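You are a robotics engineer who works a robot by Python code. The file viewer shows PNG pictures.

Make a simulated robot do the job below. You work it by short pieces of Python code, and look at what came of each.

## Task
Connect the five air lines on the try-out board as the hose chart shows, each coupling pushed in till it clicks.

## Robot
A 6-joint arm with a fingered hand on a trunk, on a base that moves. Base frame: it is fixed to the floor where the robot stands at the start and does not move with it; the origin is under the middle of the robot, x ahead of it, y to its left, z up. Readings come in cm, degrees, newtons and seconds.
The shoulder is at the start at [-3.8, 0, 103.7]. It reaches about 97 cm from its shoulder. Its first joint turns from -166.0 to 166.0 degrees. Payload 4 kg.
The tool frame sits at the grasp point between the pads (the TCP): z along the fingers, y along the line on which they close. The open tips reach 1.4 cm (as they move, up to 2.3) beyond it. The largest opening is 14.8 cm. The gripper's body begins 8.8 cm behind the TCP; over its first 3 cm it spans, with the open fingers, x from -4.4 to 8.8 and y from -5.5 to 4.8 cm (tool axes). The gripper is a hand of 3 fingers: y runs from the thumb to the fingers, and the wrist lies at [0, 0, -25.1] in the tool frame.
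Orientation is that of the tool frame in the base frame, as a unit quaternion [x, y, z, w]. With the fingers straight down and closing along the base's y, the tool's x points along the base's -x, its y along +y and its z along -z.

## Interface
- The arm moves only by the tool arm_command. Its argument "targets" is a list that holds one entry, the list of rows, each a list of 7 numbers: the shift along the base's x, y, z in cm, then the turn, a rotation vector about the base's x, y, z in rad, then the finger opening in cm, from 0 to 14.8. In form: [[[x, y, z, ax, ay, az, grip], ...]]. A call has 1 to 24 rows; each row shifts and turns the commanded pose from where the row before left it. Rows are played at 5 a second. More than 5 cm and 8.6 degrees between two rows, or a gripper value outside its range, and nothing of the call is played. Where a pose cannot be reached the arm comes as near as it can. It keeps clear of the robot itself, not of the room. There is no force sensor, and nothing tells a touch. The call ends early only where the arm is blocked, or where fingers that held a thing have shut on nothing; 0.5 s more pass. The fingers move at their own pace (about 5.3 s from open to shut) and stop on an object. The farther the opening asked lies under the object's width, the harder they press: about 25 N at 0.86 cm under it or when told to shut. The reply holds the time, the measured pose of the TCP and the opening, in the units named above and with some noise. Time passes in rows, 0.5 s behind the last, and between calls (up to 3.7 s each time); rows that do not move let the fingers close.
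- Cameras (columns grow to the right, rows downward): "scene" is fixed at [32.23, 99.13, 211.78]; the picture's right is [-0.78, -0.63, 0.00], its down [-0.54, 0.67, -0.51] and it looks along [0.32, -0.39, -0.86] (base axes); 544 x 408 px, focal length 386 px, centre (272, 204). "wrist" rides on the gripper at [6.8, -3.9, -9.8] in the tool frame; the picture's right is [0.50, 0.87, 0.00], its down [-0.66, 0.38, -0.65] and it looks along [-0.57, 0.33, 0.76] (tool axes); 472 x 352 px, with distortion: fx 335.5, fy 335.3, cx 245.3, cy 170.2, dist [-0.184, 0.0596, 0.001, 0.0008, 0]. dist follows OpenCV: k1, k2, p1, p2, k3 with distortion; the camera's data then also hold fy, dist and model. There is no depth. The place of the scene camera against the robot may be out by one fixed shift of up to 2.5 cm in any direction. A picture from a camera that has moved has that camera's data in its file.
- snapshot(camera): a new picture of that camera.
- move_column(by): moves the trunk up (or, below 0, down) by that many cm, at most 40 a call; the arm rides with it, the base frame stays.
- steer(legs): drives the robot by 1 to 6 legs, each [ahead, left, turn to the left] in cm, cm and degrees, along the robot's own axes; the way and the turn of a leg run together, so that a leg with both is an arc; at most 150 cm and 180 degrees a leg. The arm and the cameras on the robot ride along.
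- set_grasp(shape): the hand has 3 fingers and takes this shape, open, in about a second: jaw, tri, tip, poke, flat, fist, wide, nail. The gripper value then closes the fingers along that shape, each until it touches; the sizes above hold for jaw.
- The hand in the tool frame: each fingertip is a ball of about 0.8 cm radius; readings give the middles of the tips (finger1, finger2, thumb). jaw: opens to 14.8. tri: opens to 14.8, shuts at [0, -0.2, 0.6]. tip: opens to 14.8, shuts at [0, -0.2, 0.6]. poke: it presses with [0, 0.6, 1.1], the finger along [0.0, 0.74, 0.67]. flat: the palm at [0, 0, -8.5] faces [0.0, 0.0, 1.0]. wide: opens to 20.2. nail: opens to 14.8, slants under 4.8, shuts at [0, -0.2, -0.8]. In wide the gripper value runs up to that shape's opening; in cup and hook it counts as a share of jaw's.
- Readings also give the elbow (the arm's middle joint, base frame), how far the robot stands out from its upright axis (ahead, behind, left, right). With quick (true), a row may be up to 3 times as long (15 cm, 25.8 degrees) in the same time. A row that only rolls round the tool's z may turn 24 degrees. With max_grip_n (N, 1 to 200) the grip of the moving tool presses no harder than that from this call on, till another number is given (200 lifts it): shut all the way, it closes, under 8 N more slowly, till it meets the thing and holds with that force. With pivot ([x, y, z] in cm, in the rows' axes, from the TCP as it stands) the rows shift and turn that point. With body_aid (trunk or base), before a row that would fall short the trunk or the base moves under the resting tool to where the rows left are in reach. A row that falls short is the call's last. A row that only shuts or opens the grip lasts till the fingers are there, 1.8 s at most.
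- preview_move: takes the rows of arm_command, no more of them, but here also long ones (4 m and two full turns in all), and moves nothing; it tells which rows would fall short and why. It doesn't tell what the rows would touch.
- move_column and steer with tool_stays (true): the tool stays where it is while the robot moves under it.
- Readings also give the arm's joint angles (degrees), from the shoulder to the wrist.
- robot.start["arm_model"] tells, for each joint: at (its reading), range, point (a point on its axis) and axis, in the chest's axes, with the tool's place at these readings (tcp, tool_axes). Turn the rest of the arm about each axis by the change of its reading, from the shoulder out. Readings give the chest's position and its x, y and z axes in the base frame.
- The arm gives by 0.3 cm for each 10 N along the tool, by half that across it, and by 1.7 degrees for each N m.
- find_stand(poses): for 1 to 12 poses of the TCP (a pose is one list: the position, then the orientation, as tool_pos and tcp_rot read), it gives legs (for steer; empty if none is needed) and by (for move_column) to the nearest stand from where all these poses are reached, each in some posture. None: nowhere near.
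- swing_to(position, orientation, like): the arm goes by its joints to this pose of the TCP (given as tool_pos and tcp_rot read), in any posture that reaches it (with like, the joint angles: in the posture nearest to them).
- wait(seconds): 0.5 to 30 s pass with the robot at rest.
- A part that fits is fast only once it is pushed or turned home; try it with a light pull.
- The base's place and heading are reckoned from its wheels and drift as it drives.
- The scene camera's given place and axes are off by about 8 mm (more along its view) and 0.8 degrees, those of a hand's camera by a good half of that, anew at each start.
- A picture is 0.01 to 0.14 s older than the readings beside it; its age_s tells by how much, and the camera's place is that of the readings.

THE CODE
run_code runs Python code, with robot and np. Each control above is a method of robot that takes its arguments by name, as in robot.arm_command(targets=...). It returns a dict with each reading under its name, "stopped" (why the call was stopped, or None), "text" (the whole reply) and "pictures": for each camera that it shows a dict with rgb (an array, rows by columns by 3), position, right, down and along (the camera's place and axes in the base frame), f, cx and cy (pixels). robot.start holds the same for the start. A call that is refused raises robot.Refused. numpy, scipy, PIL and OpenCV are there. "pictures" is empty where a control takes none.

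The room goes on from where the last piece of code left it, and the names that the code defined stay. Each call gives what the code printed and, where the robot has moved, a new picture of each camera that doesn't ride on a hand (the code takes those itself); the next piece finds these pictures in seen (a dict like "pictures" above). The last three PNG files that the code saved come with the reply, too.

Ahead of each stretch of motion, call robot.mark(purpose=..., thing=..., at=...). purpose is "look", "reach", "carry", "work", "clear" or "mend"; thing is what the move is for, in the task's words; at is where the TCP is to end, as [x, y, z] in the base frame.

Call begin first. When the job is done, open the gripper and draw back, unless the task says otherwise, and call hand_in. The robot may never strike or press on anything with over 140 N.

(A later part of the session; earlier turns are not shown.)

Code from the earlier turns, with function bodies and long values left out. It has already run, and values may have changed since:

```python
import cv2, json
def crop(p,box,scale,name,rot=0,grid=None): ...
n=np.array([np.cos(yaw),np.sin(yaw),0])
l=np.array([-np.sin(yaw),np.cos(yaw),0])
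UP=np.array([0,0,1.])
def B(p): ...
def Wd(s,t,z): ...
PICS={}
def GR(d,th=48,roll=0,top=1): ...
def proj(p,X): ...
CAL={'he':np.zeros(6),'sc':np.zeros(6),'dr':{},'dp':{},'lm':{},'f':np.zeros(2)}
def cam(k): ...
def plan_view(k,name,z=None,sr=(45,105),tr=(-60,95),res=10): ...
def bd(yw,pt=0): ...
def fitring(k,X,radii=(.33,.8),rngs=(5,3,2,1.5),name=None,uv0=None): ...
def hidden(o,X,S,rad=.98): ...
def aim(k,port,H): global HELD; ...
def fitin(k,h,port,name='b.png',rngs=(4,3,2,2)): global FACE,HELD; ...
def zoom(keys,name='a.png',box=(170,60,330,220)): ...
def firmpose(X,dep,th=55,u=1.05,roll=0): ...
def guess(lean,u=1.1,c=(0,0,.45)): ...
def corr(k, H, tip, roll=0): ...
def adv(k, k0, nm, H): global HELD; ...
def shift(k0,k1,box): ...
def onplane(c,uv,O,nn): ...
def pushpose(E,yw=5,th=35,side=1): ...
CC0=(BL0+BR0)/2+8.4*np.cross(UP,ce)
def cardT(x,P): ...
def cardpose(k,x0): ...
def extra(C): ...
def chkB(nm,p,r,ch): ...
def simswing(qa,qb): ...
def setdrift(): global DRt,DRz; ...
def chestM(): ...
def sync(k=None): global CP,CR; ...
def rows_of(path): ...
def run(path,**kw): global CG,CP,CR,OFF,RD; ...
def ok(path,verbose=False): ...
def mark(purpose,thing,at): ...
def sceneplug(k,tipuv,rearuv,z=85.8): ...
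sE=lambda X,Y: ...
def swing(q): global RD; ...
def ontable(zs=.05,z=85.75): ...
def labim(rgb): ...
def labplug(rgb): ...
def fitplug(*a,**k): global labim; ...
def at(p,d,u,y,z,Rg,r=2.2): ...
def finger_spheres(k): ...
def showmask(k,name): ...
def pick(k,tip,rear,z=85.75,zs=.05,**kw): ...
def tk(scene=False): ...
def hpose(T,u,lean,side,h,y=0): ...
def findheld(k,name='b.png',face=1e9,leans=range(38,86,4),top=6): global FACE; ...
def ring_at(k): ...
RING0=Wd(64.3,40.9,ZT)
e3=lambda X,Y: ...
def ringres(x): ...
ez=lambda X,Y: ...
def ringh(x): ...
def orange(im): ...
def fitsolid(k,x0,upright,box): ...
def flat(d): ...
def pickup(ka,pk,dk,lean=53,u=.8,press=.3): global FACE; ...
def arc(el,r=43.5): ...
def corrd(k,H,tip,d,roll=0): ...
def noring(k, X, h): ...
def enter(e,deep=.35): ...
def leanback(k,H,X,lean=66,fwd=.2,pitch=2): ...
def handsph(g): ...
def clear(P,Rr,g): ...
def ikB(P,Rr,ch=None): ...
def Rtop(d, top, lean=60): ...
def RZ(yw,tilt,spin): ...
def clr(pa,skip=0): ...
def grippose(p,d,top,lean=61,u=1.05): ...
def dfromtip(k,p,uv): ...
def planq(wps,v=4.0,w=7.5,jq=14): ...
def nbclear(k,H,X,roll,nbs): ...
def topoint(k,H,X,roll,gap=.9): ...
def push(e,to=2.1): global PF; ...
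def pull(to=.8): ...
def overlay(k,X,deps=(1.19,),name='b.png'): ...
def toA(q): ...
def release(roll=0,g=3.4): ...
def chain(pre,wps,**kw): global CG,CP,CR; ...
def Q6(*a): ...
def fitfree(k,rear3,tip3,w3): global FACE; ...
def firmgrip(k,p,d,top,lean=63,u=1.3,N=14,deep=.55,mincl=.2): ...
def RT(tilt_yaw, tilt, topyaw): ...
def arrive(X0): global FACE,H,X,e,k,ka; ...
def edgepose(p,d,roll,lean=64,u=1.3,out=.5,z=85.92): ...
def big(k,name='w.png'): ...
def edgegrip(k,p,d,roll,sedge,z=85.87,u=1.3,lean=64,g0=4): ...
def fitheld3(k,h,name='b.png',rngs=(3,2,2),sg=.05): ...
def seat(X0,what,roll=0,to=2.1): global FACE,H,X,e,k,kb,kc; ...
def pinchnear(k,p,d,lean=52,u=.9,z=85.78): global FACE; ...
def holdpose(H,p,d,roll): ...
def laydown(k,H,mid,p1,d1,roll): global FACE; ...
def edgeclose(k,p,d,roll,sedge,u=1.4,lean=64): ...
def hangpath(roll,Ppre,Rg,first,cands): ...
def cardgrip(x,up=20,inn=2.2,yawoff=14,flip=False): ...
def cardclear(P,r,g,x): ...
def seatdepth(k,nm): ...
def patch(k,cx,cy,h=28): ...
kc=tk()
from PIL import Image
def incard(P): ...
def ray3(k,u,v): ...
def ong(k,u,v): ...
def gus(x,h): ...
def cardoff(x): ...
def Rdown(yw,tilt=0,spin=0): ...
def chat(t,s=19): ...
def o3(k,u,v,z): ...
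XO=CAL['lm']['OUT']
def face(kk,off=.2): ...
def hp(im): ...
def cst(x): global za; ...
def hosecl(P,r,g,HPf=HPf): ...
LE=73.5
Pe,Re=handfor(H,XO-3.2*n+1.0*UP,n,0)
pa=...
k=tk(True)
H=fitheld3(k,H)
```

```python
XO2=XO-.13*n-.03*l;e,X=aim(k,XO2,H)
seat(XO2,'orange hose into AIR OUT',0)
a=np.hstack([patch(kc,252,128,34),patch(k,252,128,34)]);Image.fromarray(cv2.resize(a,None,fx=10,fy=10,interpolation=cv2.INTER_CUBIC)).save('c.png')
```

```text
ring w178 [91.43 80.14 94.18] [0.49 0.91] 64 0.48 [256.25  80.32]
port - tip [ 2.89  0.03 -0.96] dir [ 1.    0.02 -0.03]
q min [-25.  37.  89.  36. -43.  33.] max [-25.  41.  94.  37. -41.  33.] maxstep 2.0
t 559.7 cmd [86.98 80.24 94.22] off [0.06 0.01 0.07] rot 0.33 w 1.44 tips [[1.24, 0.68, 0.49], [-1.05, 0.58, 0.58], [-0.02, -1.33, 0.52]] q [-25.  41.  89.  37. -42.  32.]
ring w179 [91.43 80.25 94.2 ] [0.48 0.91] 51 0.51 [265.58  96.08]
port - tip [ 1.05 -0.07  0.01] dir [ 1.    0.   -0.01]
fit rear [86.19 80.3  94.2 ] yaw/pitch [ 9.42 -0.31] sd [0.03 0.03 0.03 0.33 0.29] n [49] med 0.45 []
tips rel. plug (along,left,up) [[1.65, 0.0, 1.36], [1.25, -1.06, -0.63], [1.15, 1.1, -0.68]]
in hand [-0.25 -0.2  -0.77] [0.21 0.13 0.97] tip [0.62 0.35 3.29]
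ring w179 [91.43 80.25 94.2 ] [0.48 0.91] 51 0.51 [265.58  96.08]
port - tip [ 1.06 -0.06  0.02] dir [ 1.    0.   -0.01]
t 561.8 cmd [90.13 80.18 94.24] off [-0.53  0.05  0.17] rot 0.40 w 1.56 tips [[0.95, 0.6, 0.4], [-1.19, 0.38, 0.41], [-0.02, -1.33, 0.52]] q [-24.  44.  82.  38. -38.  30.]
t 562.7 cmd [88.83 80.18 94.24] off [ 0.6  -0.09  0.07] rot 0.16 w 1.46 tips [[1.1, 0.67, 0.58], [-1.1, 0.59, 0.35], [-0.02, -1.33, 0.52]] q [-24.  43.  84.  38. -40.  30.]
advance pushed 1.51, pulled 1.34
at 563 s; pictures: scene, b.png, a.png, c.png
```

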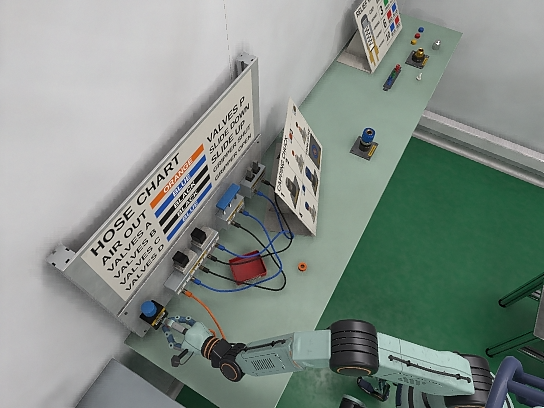

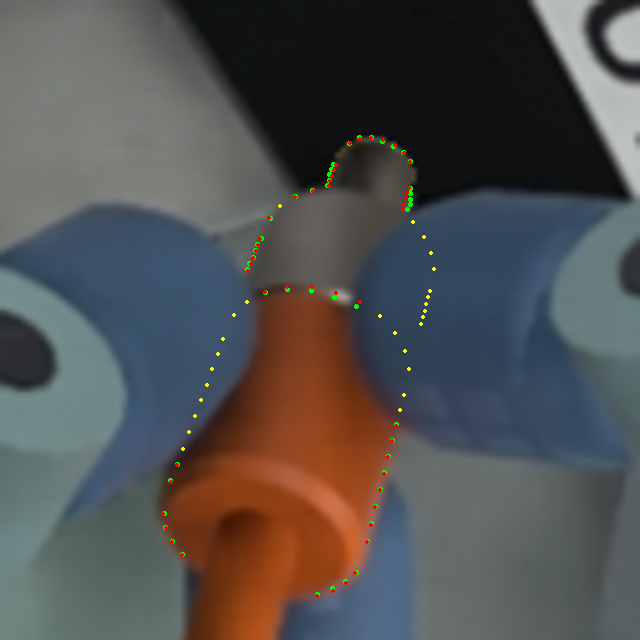

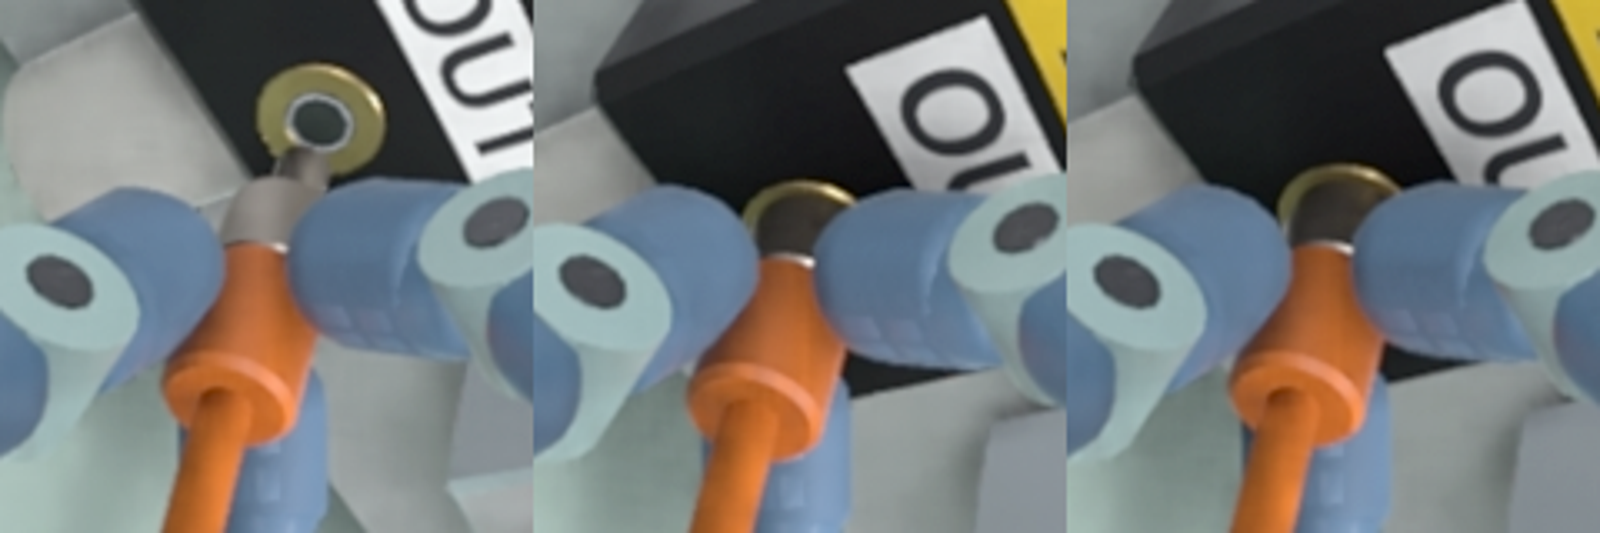

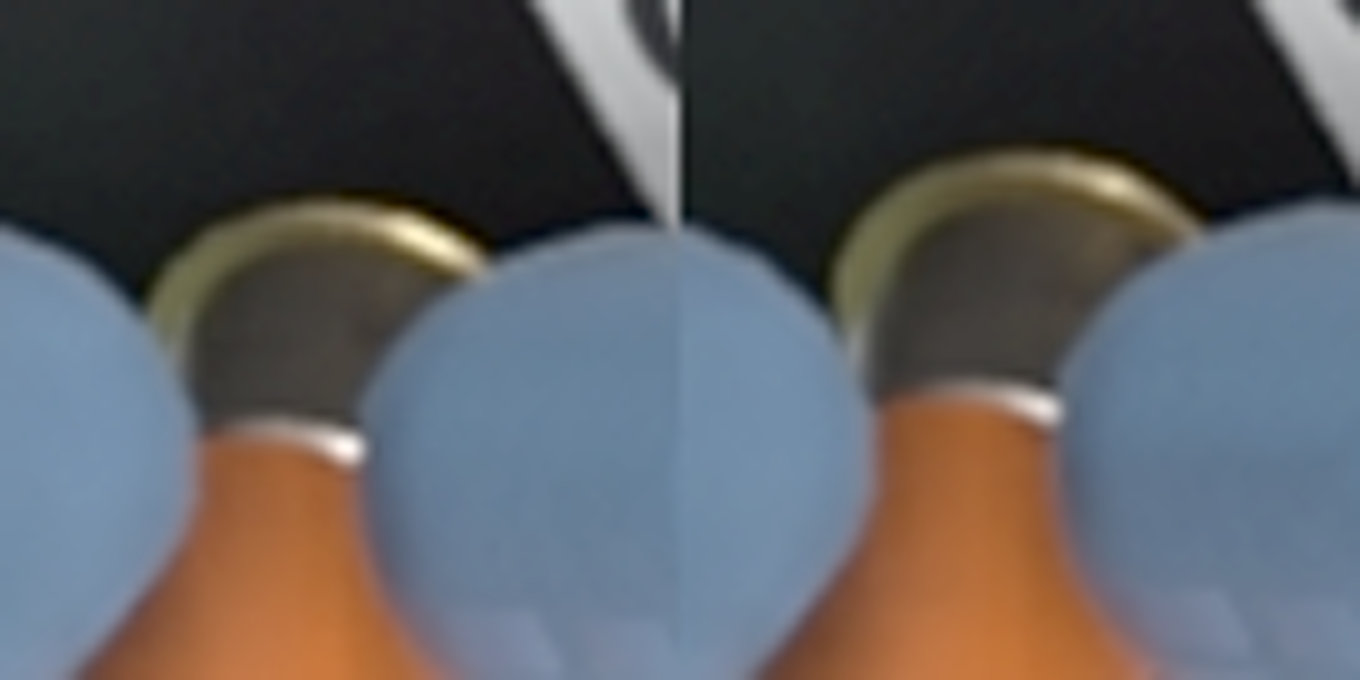

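```python
crop(cam('S'+k),(140,280,270,400),10,'a.png');big(k)
```

```text
at 563 s; pictures: a.png, w.png
```

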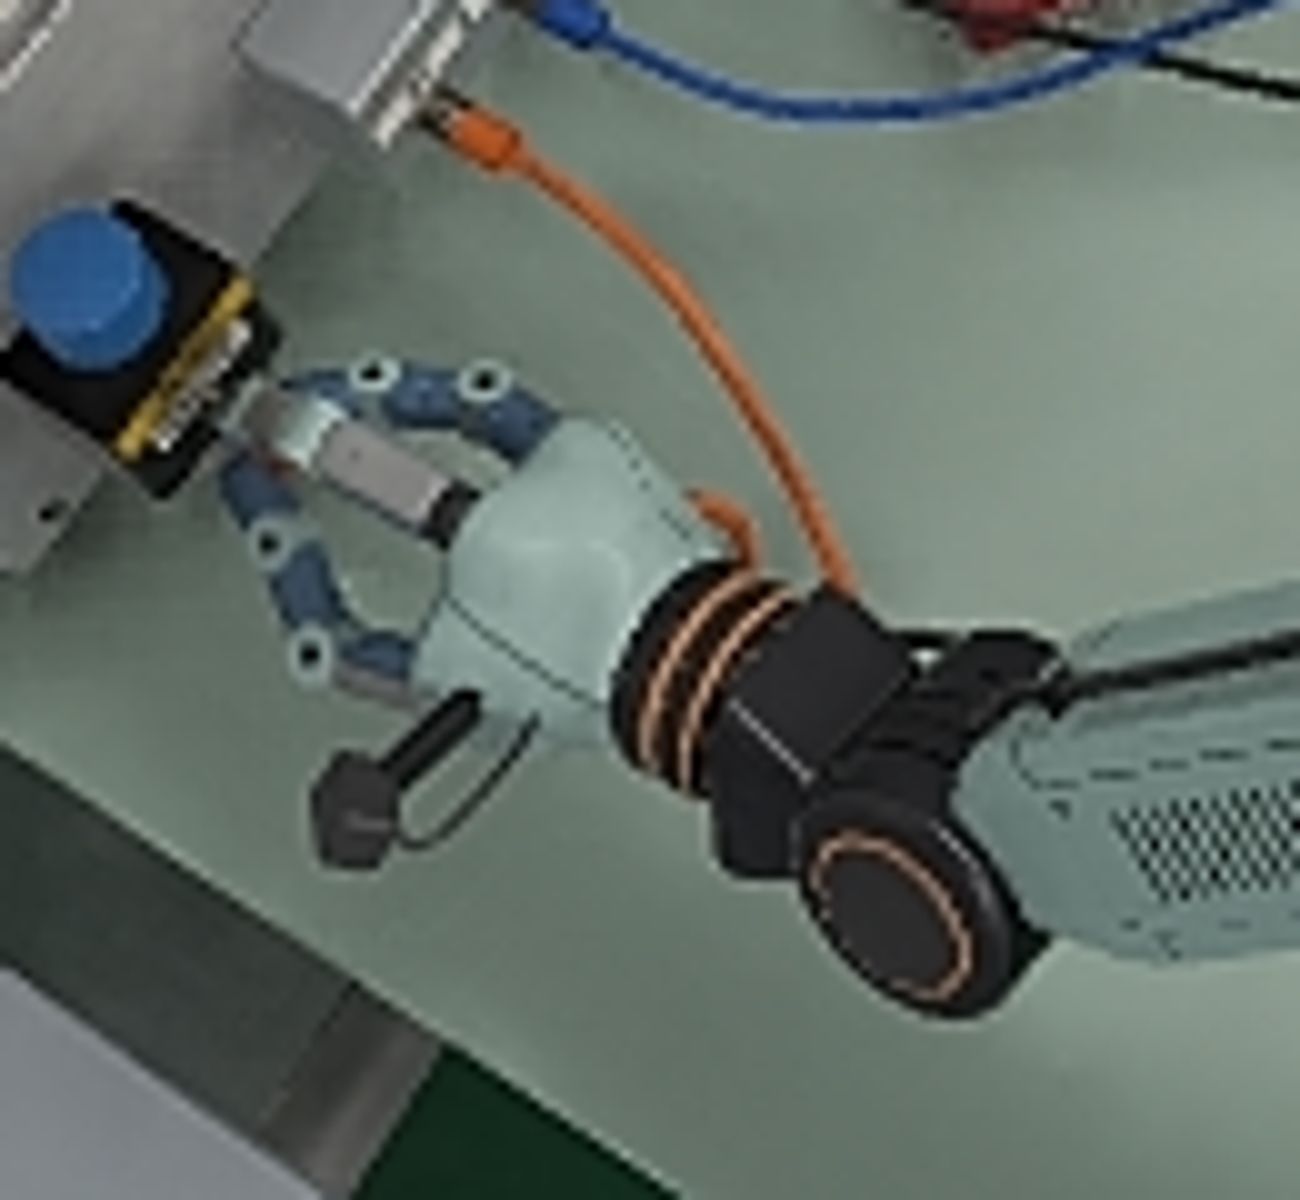

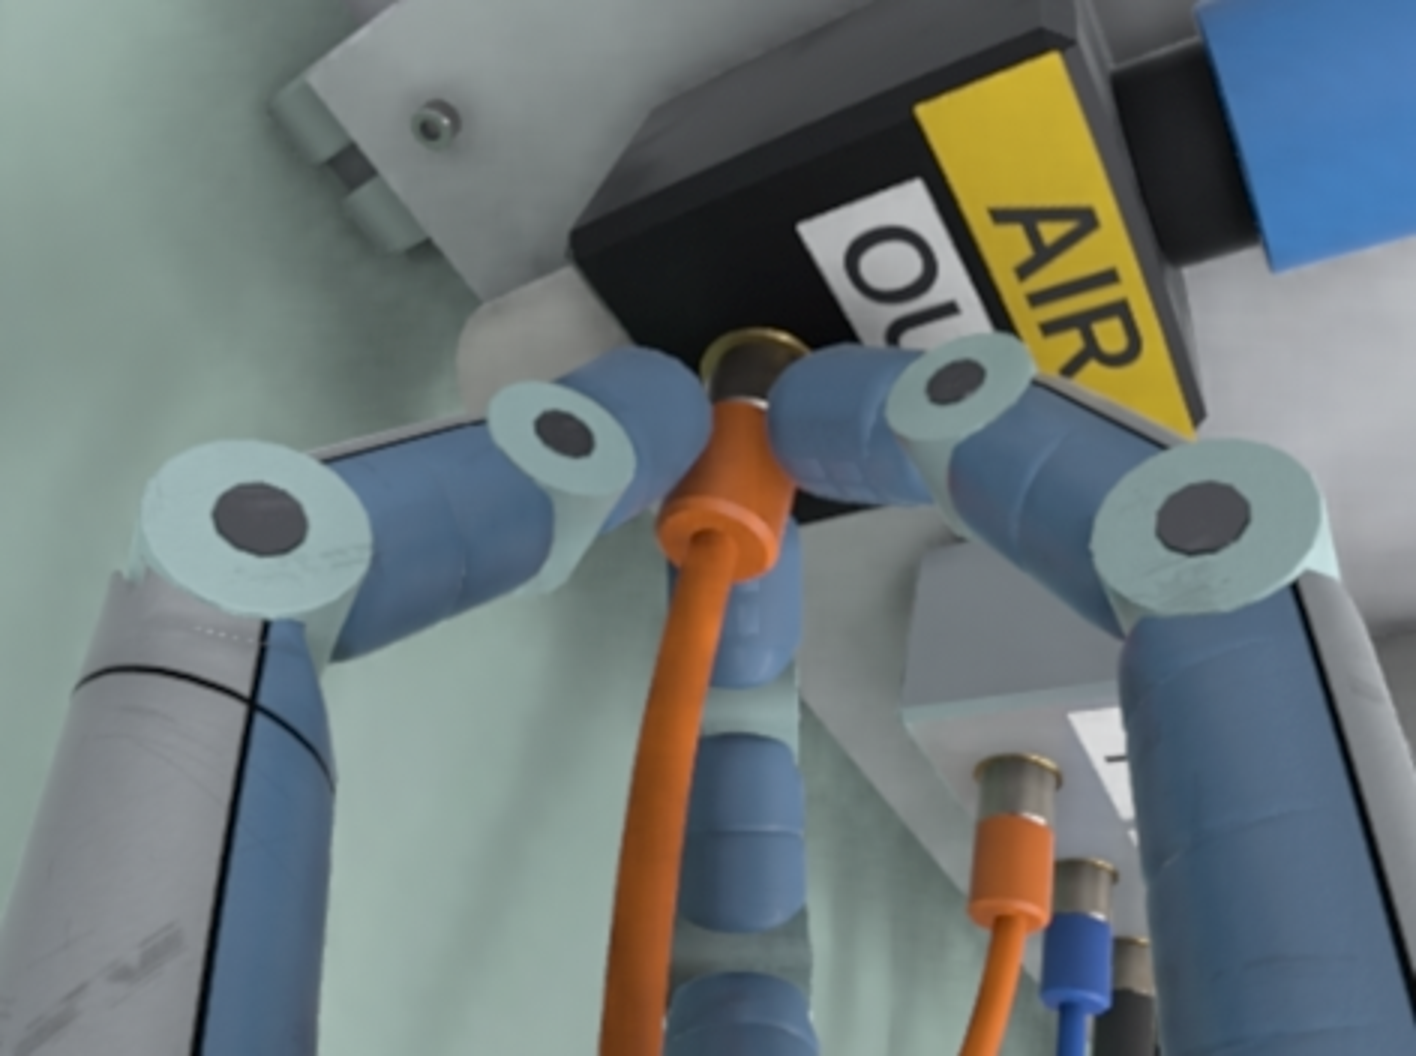

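```python
pa=chain(release(0),[(Q6(-25,27,98,38,-36,28),6),(Q6(-22,2,112,25,-32,40),6),(Q6(-17,-16,124,10,-32,48),6)])
assert ok(pa);clr(pa,4);print([B(x[0]).round(0).tolist() for x in pa])
mark('clear','orange hose into AIR OUT',pa[-1][0]);run(pa[:7]);k1=tk();run(pa[7:])
k=tk(True);big(k1,'a.png');big(k);plan_view('S'+k,'b.png',sr=(45,105),tr=(-30,95),res=12)
x1=cardpose('S'+k,[-2,-2.5,6]);cardoff(x1)
```

```text
[[-25.0, 38.0, 90.0, 39.0, -40.0, 30.0], [-25.0, 27.0, 98.0, 38.0, -36.0, 28.0], [-22.0, 2.0, 112.0, 25.0, -32.0, 40.0], [-17.0, -16.0, 124.0, 10.0, -32.0, 48.0]]
q min [-25. -16.  84.  10. -40.  28.] max [-17.  43. 124.  39. -32.  48.] maxstep 5.0
clearance (2.2, 'blocks', 4)
[[89.0, 80.0, 94.0], [89.0, 80.0, 94.0], [89.0, 80.0, 95.0], [88.0, 80.0, 96.0], [87.0, 80.0, 97.0], [86.0, 80.0, 99.0], [85.0, 79.0, 102.0], [83.0, 79.0, 105.0], [82.0, 78.0, 108.0], [80.0, 77.0, 112.0], [79.0, 76.0, 115.0], [77.0, 75.0, 119.0], [75.0, 74.0, 122.0], [73.0, 72.0, 125.0], [71.0, 71.0, 127.0], [69.0, 70.0, 129.0], [67.0, 69.0, 130.0]]
t 565.2 cmd [ 84.55  79.4  101.51] off [0.14 0.02 0.06] rot 0.20 w 6.07 tips [[3.29, 1.88, 0.57], [-3.28, 1.89, 0.58], [-0.06, -3.82, 0.55]] q [-25.  30.  95.  38. -36.  28.]
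t 567.6 cmd [ 67.28  68.94 129.7 ] off [ 0.1  -0.21  0.05] rot 0.17 w 6.1 tips [[3.29, 1.88, 0.57], [-3.28, 1.89, 0.58], [-0.06, -3.82, 0.55]] q [-16. -16. 124.   9. -32.  49.]
card shift s,t,yaw [-2.23 -2.84  6.9 ] cost 6.3 {'FL': [65.1, 28.0], 'FR': [80.9, -10.9], 'RR': [98.6, -3.7], 'TL': [79.0, 33.8]}
{'FL': 6.31, 'FC': 4.26, 'FR': 3.04, 'base c': 3.54, 'face c': 3.68, 'RL': 5.59, 'RR': 0.85, 'TL': 5.69}
at 568 s; pictures: scene, a.png, w.png, b.png
```

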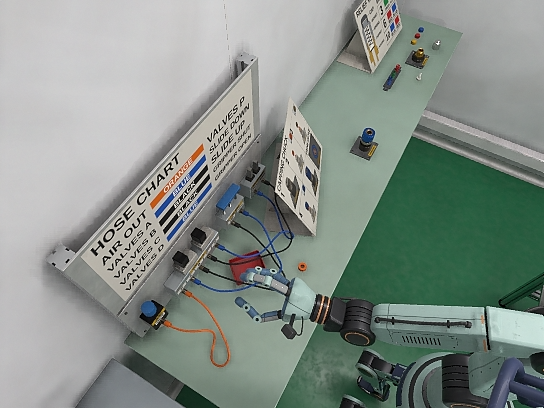

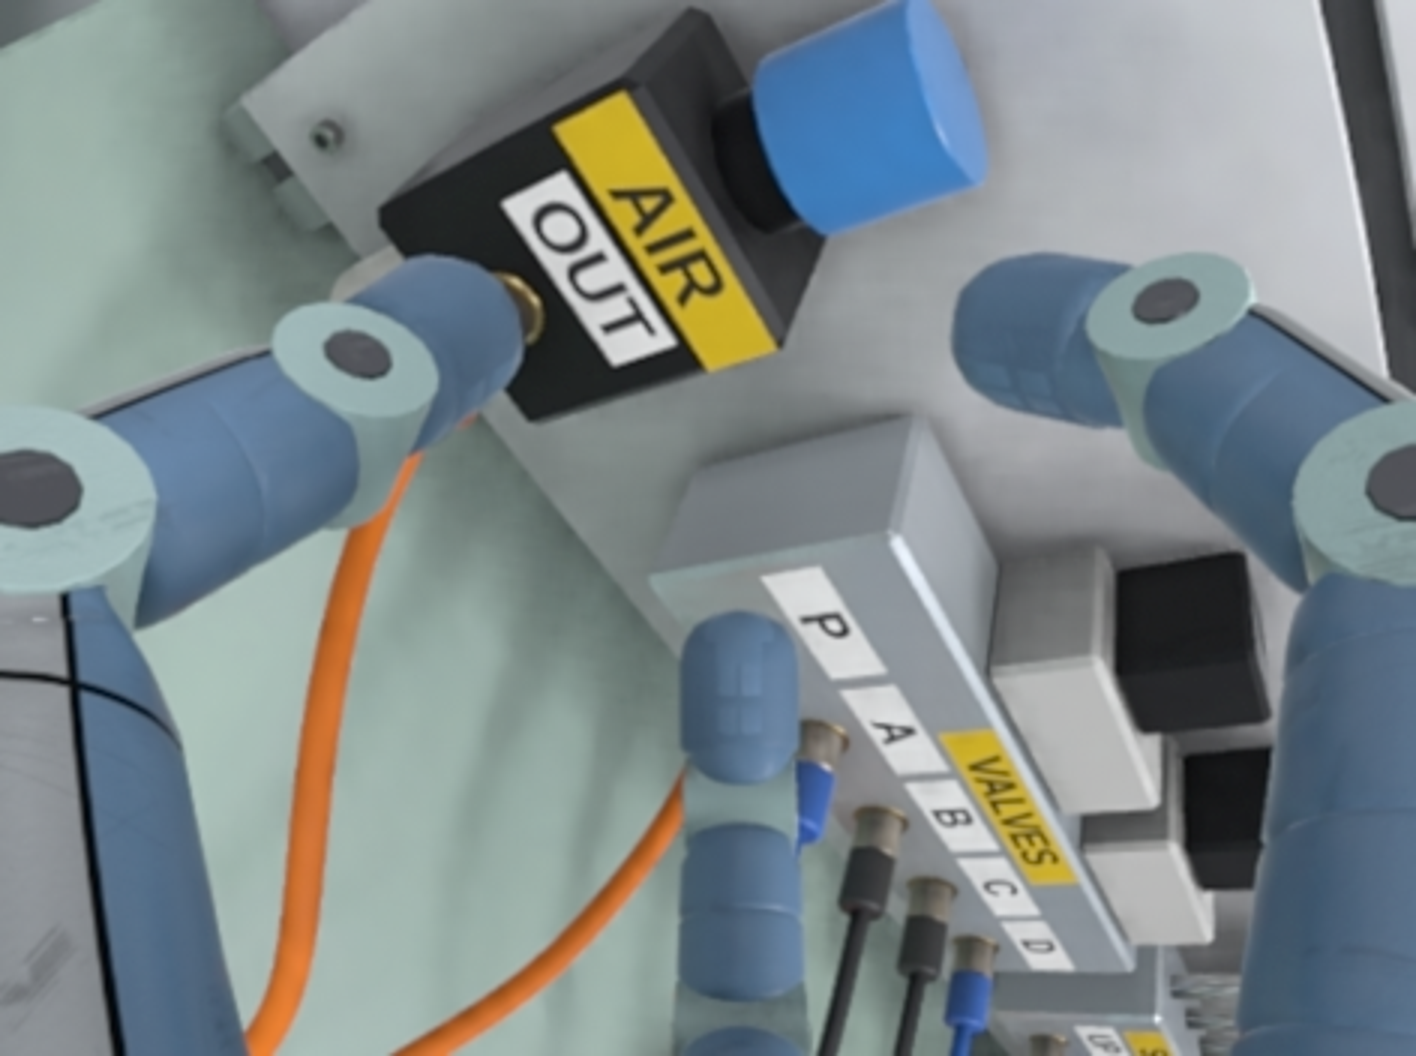

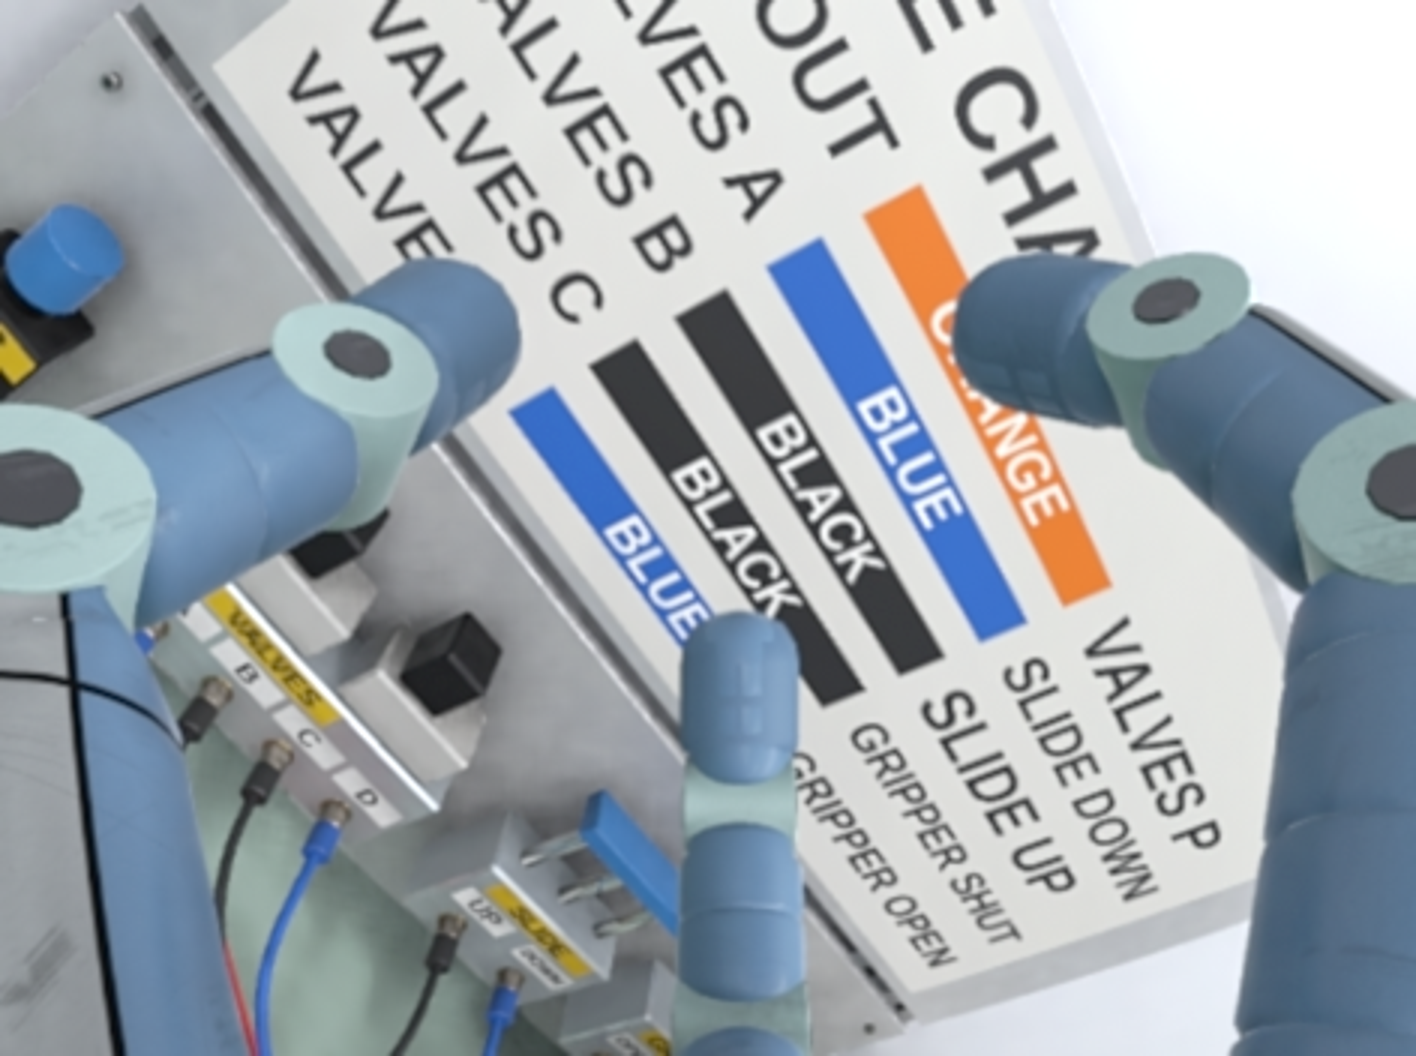

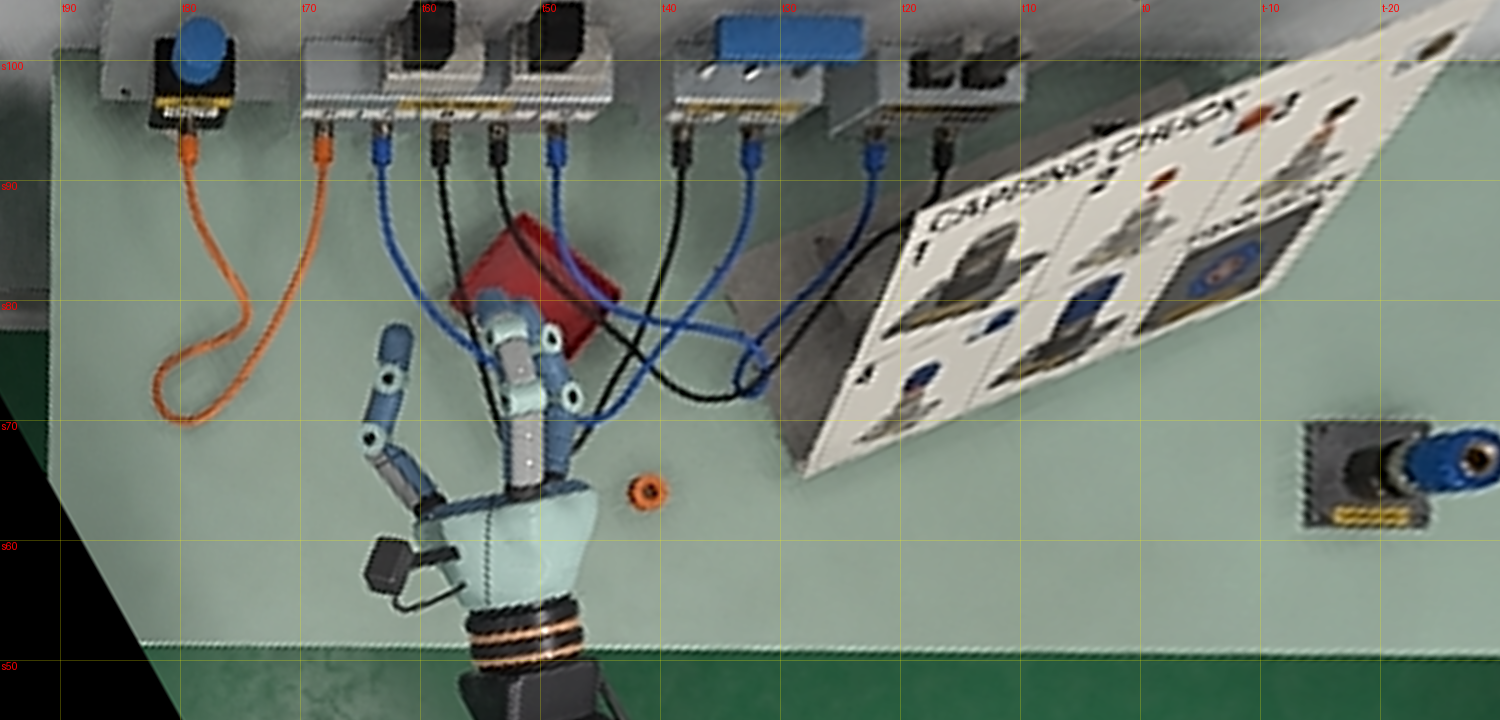

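```python
s0=robot.start['pictures']['scene']['rgb'];s1=cam('S'+k)['rgb']
Image.fromarray(np.hstack([cv2.resize(x[0:300,210:470],None,fx=3,fy=3,interpolation=cv2.INTER_CUBIC) for x in(s0,s1)])).save('a.png')
ims=[]
for kk in PICS:
    if kk[0]!='w': continue
    try: c=cam(kk)
    except Exception: continue
    T=RING0+.7*UP;dd=np.linalg.norm(c['position']-T)
    if dd<60 and (T-c['position'])@c['along']>.7*dd:
        u,v=proj(c,T)
        if 15<u<457 and 15<v<337 and orange(c['rgb'])[int(v)-12:int(v)+12,int(u)-12:int(u)+12].sum()>60:
            h=int(335*2.6/dd);im=cv2.resize(cv2.getRectSubPix(c['rgb'],(2*h,2*h),(float(u),float(v))),(300,300),interpolation=cv2.INTER_CUBIC);cv2.putText(im,kk,(5,20),0,.7,(0,0,0),2);ims.append(im)
print(len(ims));ims=ims[:9]+ims[-1:]
while len(ims)%5: ims.append(ims[-1]*0)
Image.fromarray(np.vstack([np.hstack(ims[i:i+5]) for i in range(0,len(ims),5)])).save('b.png')
fitsolid('S'+k,[64,41],True,(294,258,311,275));print(B(RING0))
print(cardpose.__globals__['CC0'] is not None,B(CC0))
```

```text
2
ring [63.96 41.23] 0.27
[64.3 40.9 85.1]
True [83.02 14.58 85.1 ]
at 568 s; pictures: a.png, b.png
```

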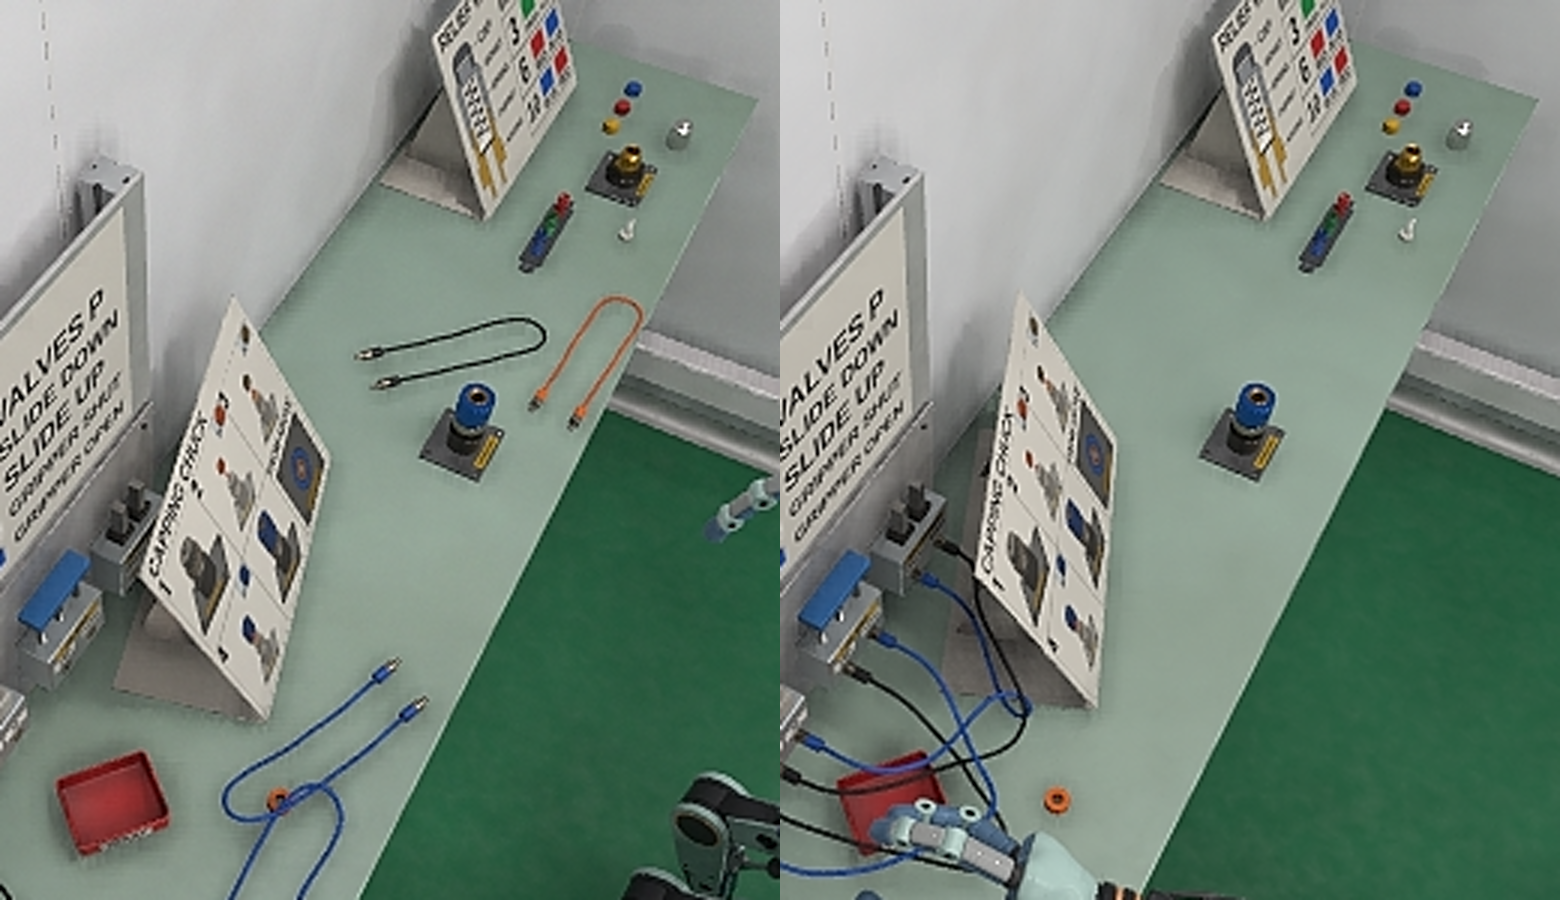

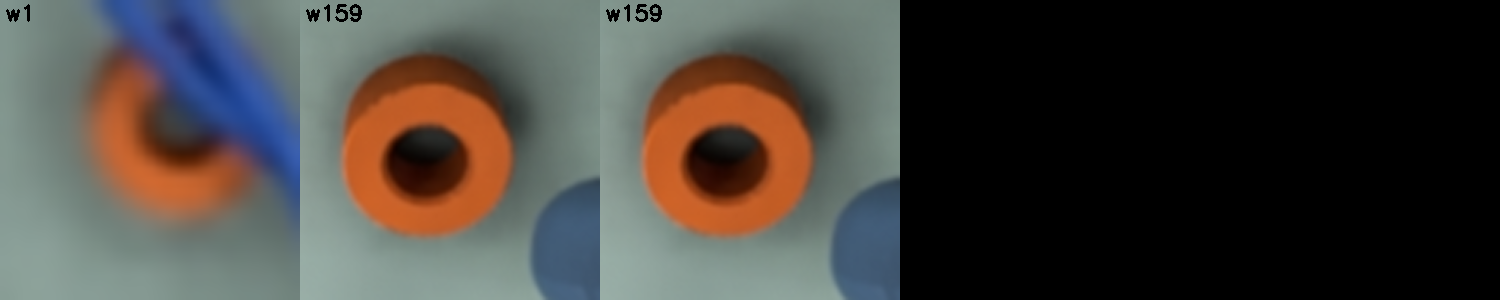

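```python
S=cam('S'+k);ims=[]
for nm in['OUT','P','A','B','C','D','UP','DOWN','OPEN','SHUT']:
    X_=XO2 if nm=='OUT' else CAL['lm'][nm]
    a_,b_=np.meshgrid(np.arange(1.9,-1.9,-.025),np.arange(1.5,-6,-.025));G=(X_+a_[...,None]*l+b_[...,None]*n).reshape(-1,3);uv=proj(S,G).reshape(*a_.shape,2).astype(np.float32)
    col=[]
    for P_ in(PICS['Sw151']['rgb'],S['rgb']):
        im=cv2.remap(P_,uv[...,0],uv[...,1],cv2.INTER_CUBIC);im=np.clip((im/255.)**.7*290,0,255).astype(np.uint8)
        for yy in(0,1.18,2.96): cv2.line(im,(10,int((1.5+yy)*40)),(40,int((1.5+yy)*40)),(255,255,0),1);cv2.line(im,(112,int((1.5+yy)*40)),(142,int((1.5+yy)*40)),(255,255,0),1)
        cv2.putText(im,nm,(3,290),0,.6,(255,255,255),2);col.append(im)
    ims.append(np.vstack(col))
Image.fromarray(np.hstack(ims)).save('a.png')
```

```text
at 568 s; pictures: a.png
```

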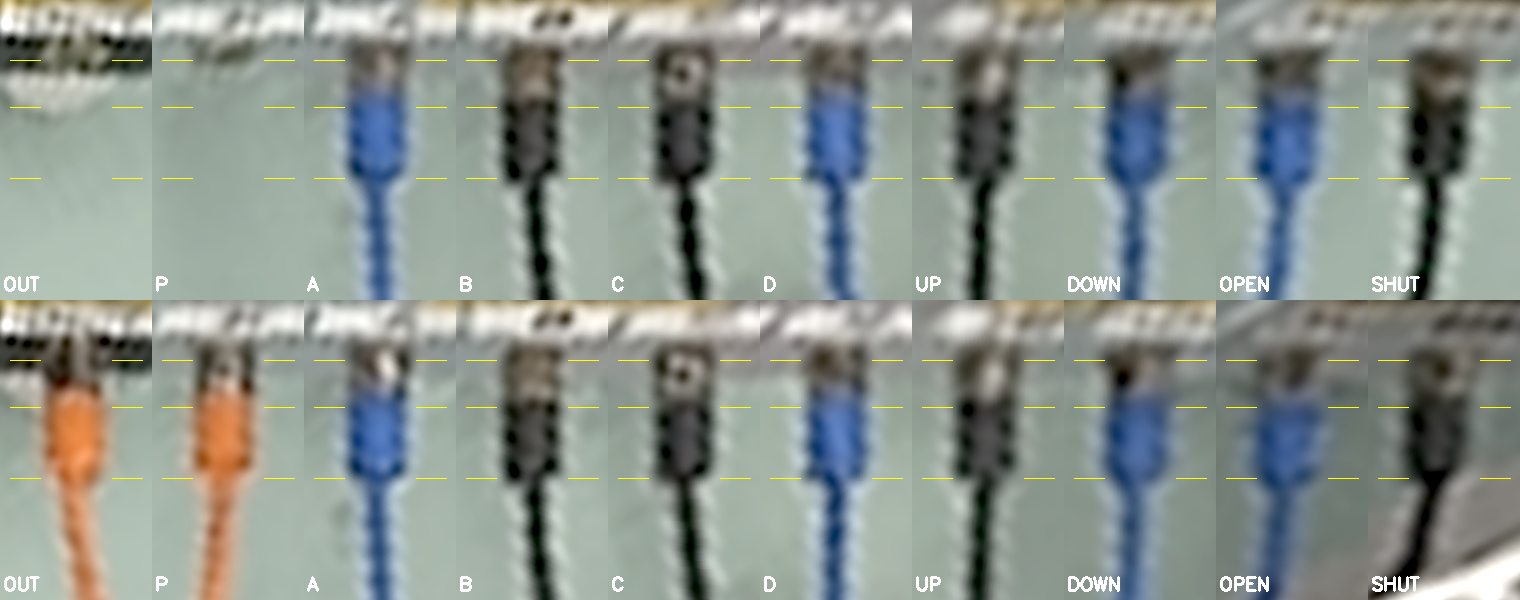

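Request:
hand_in()

```text
Handed in.
```

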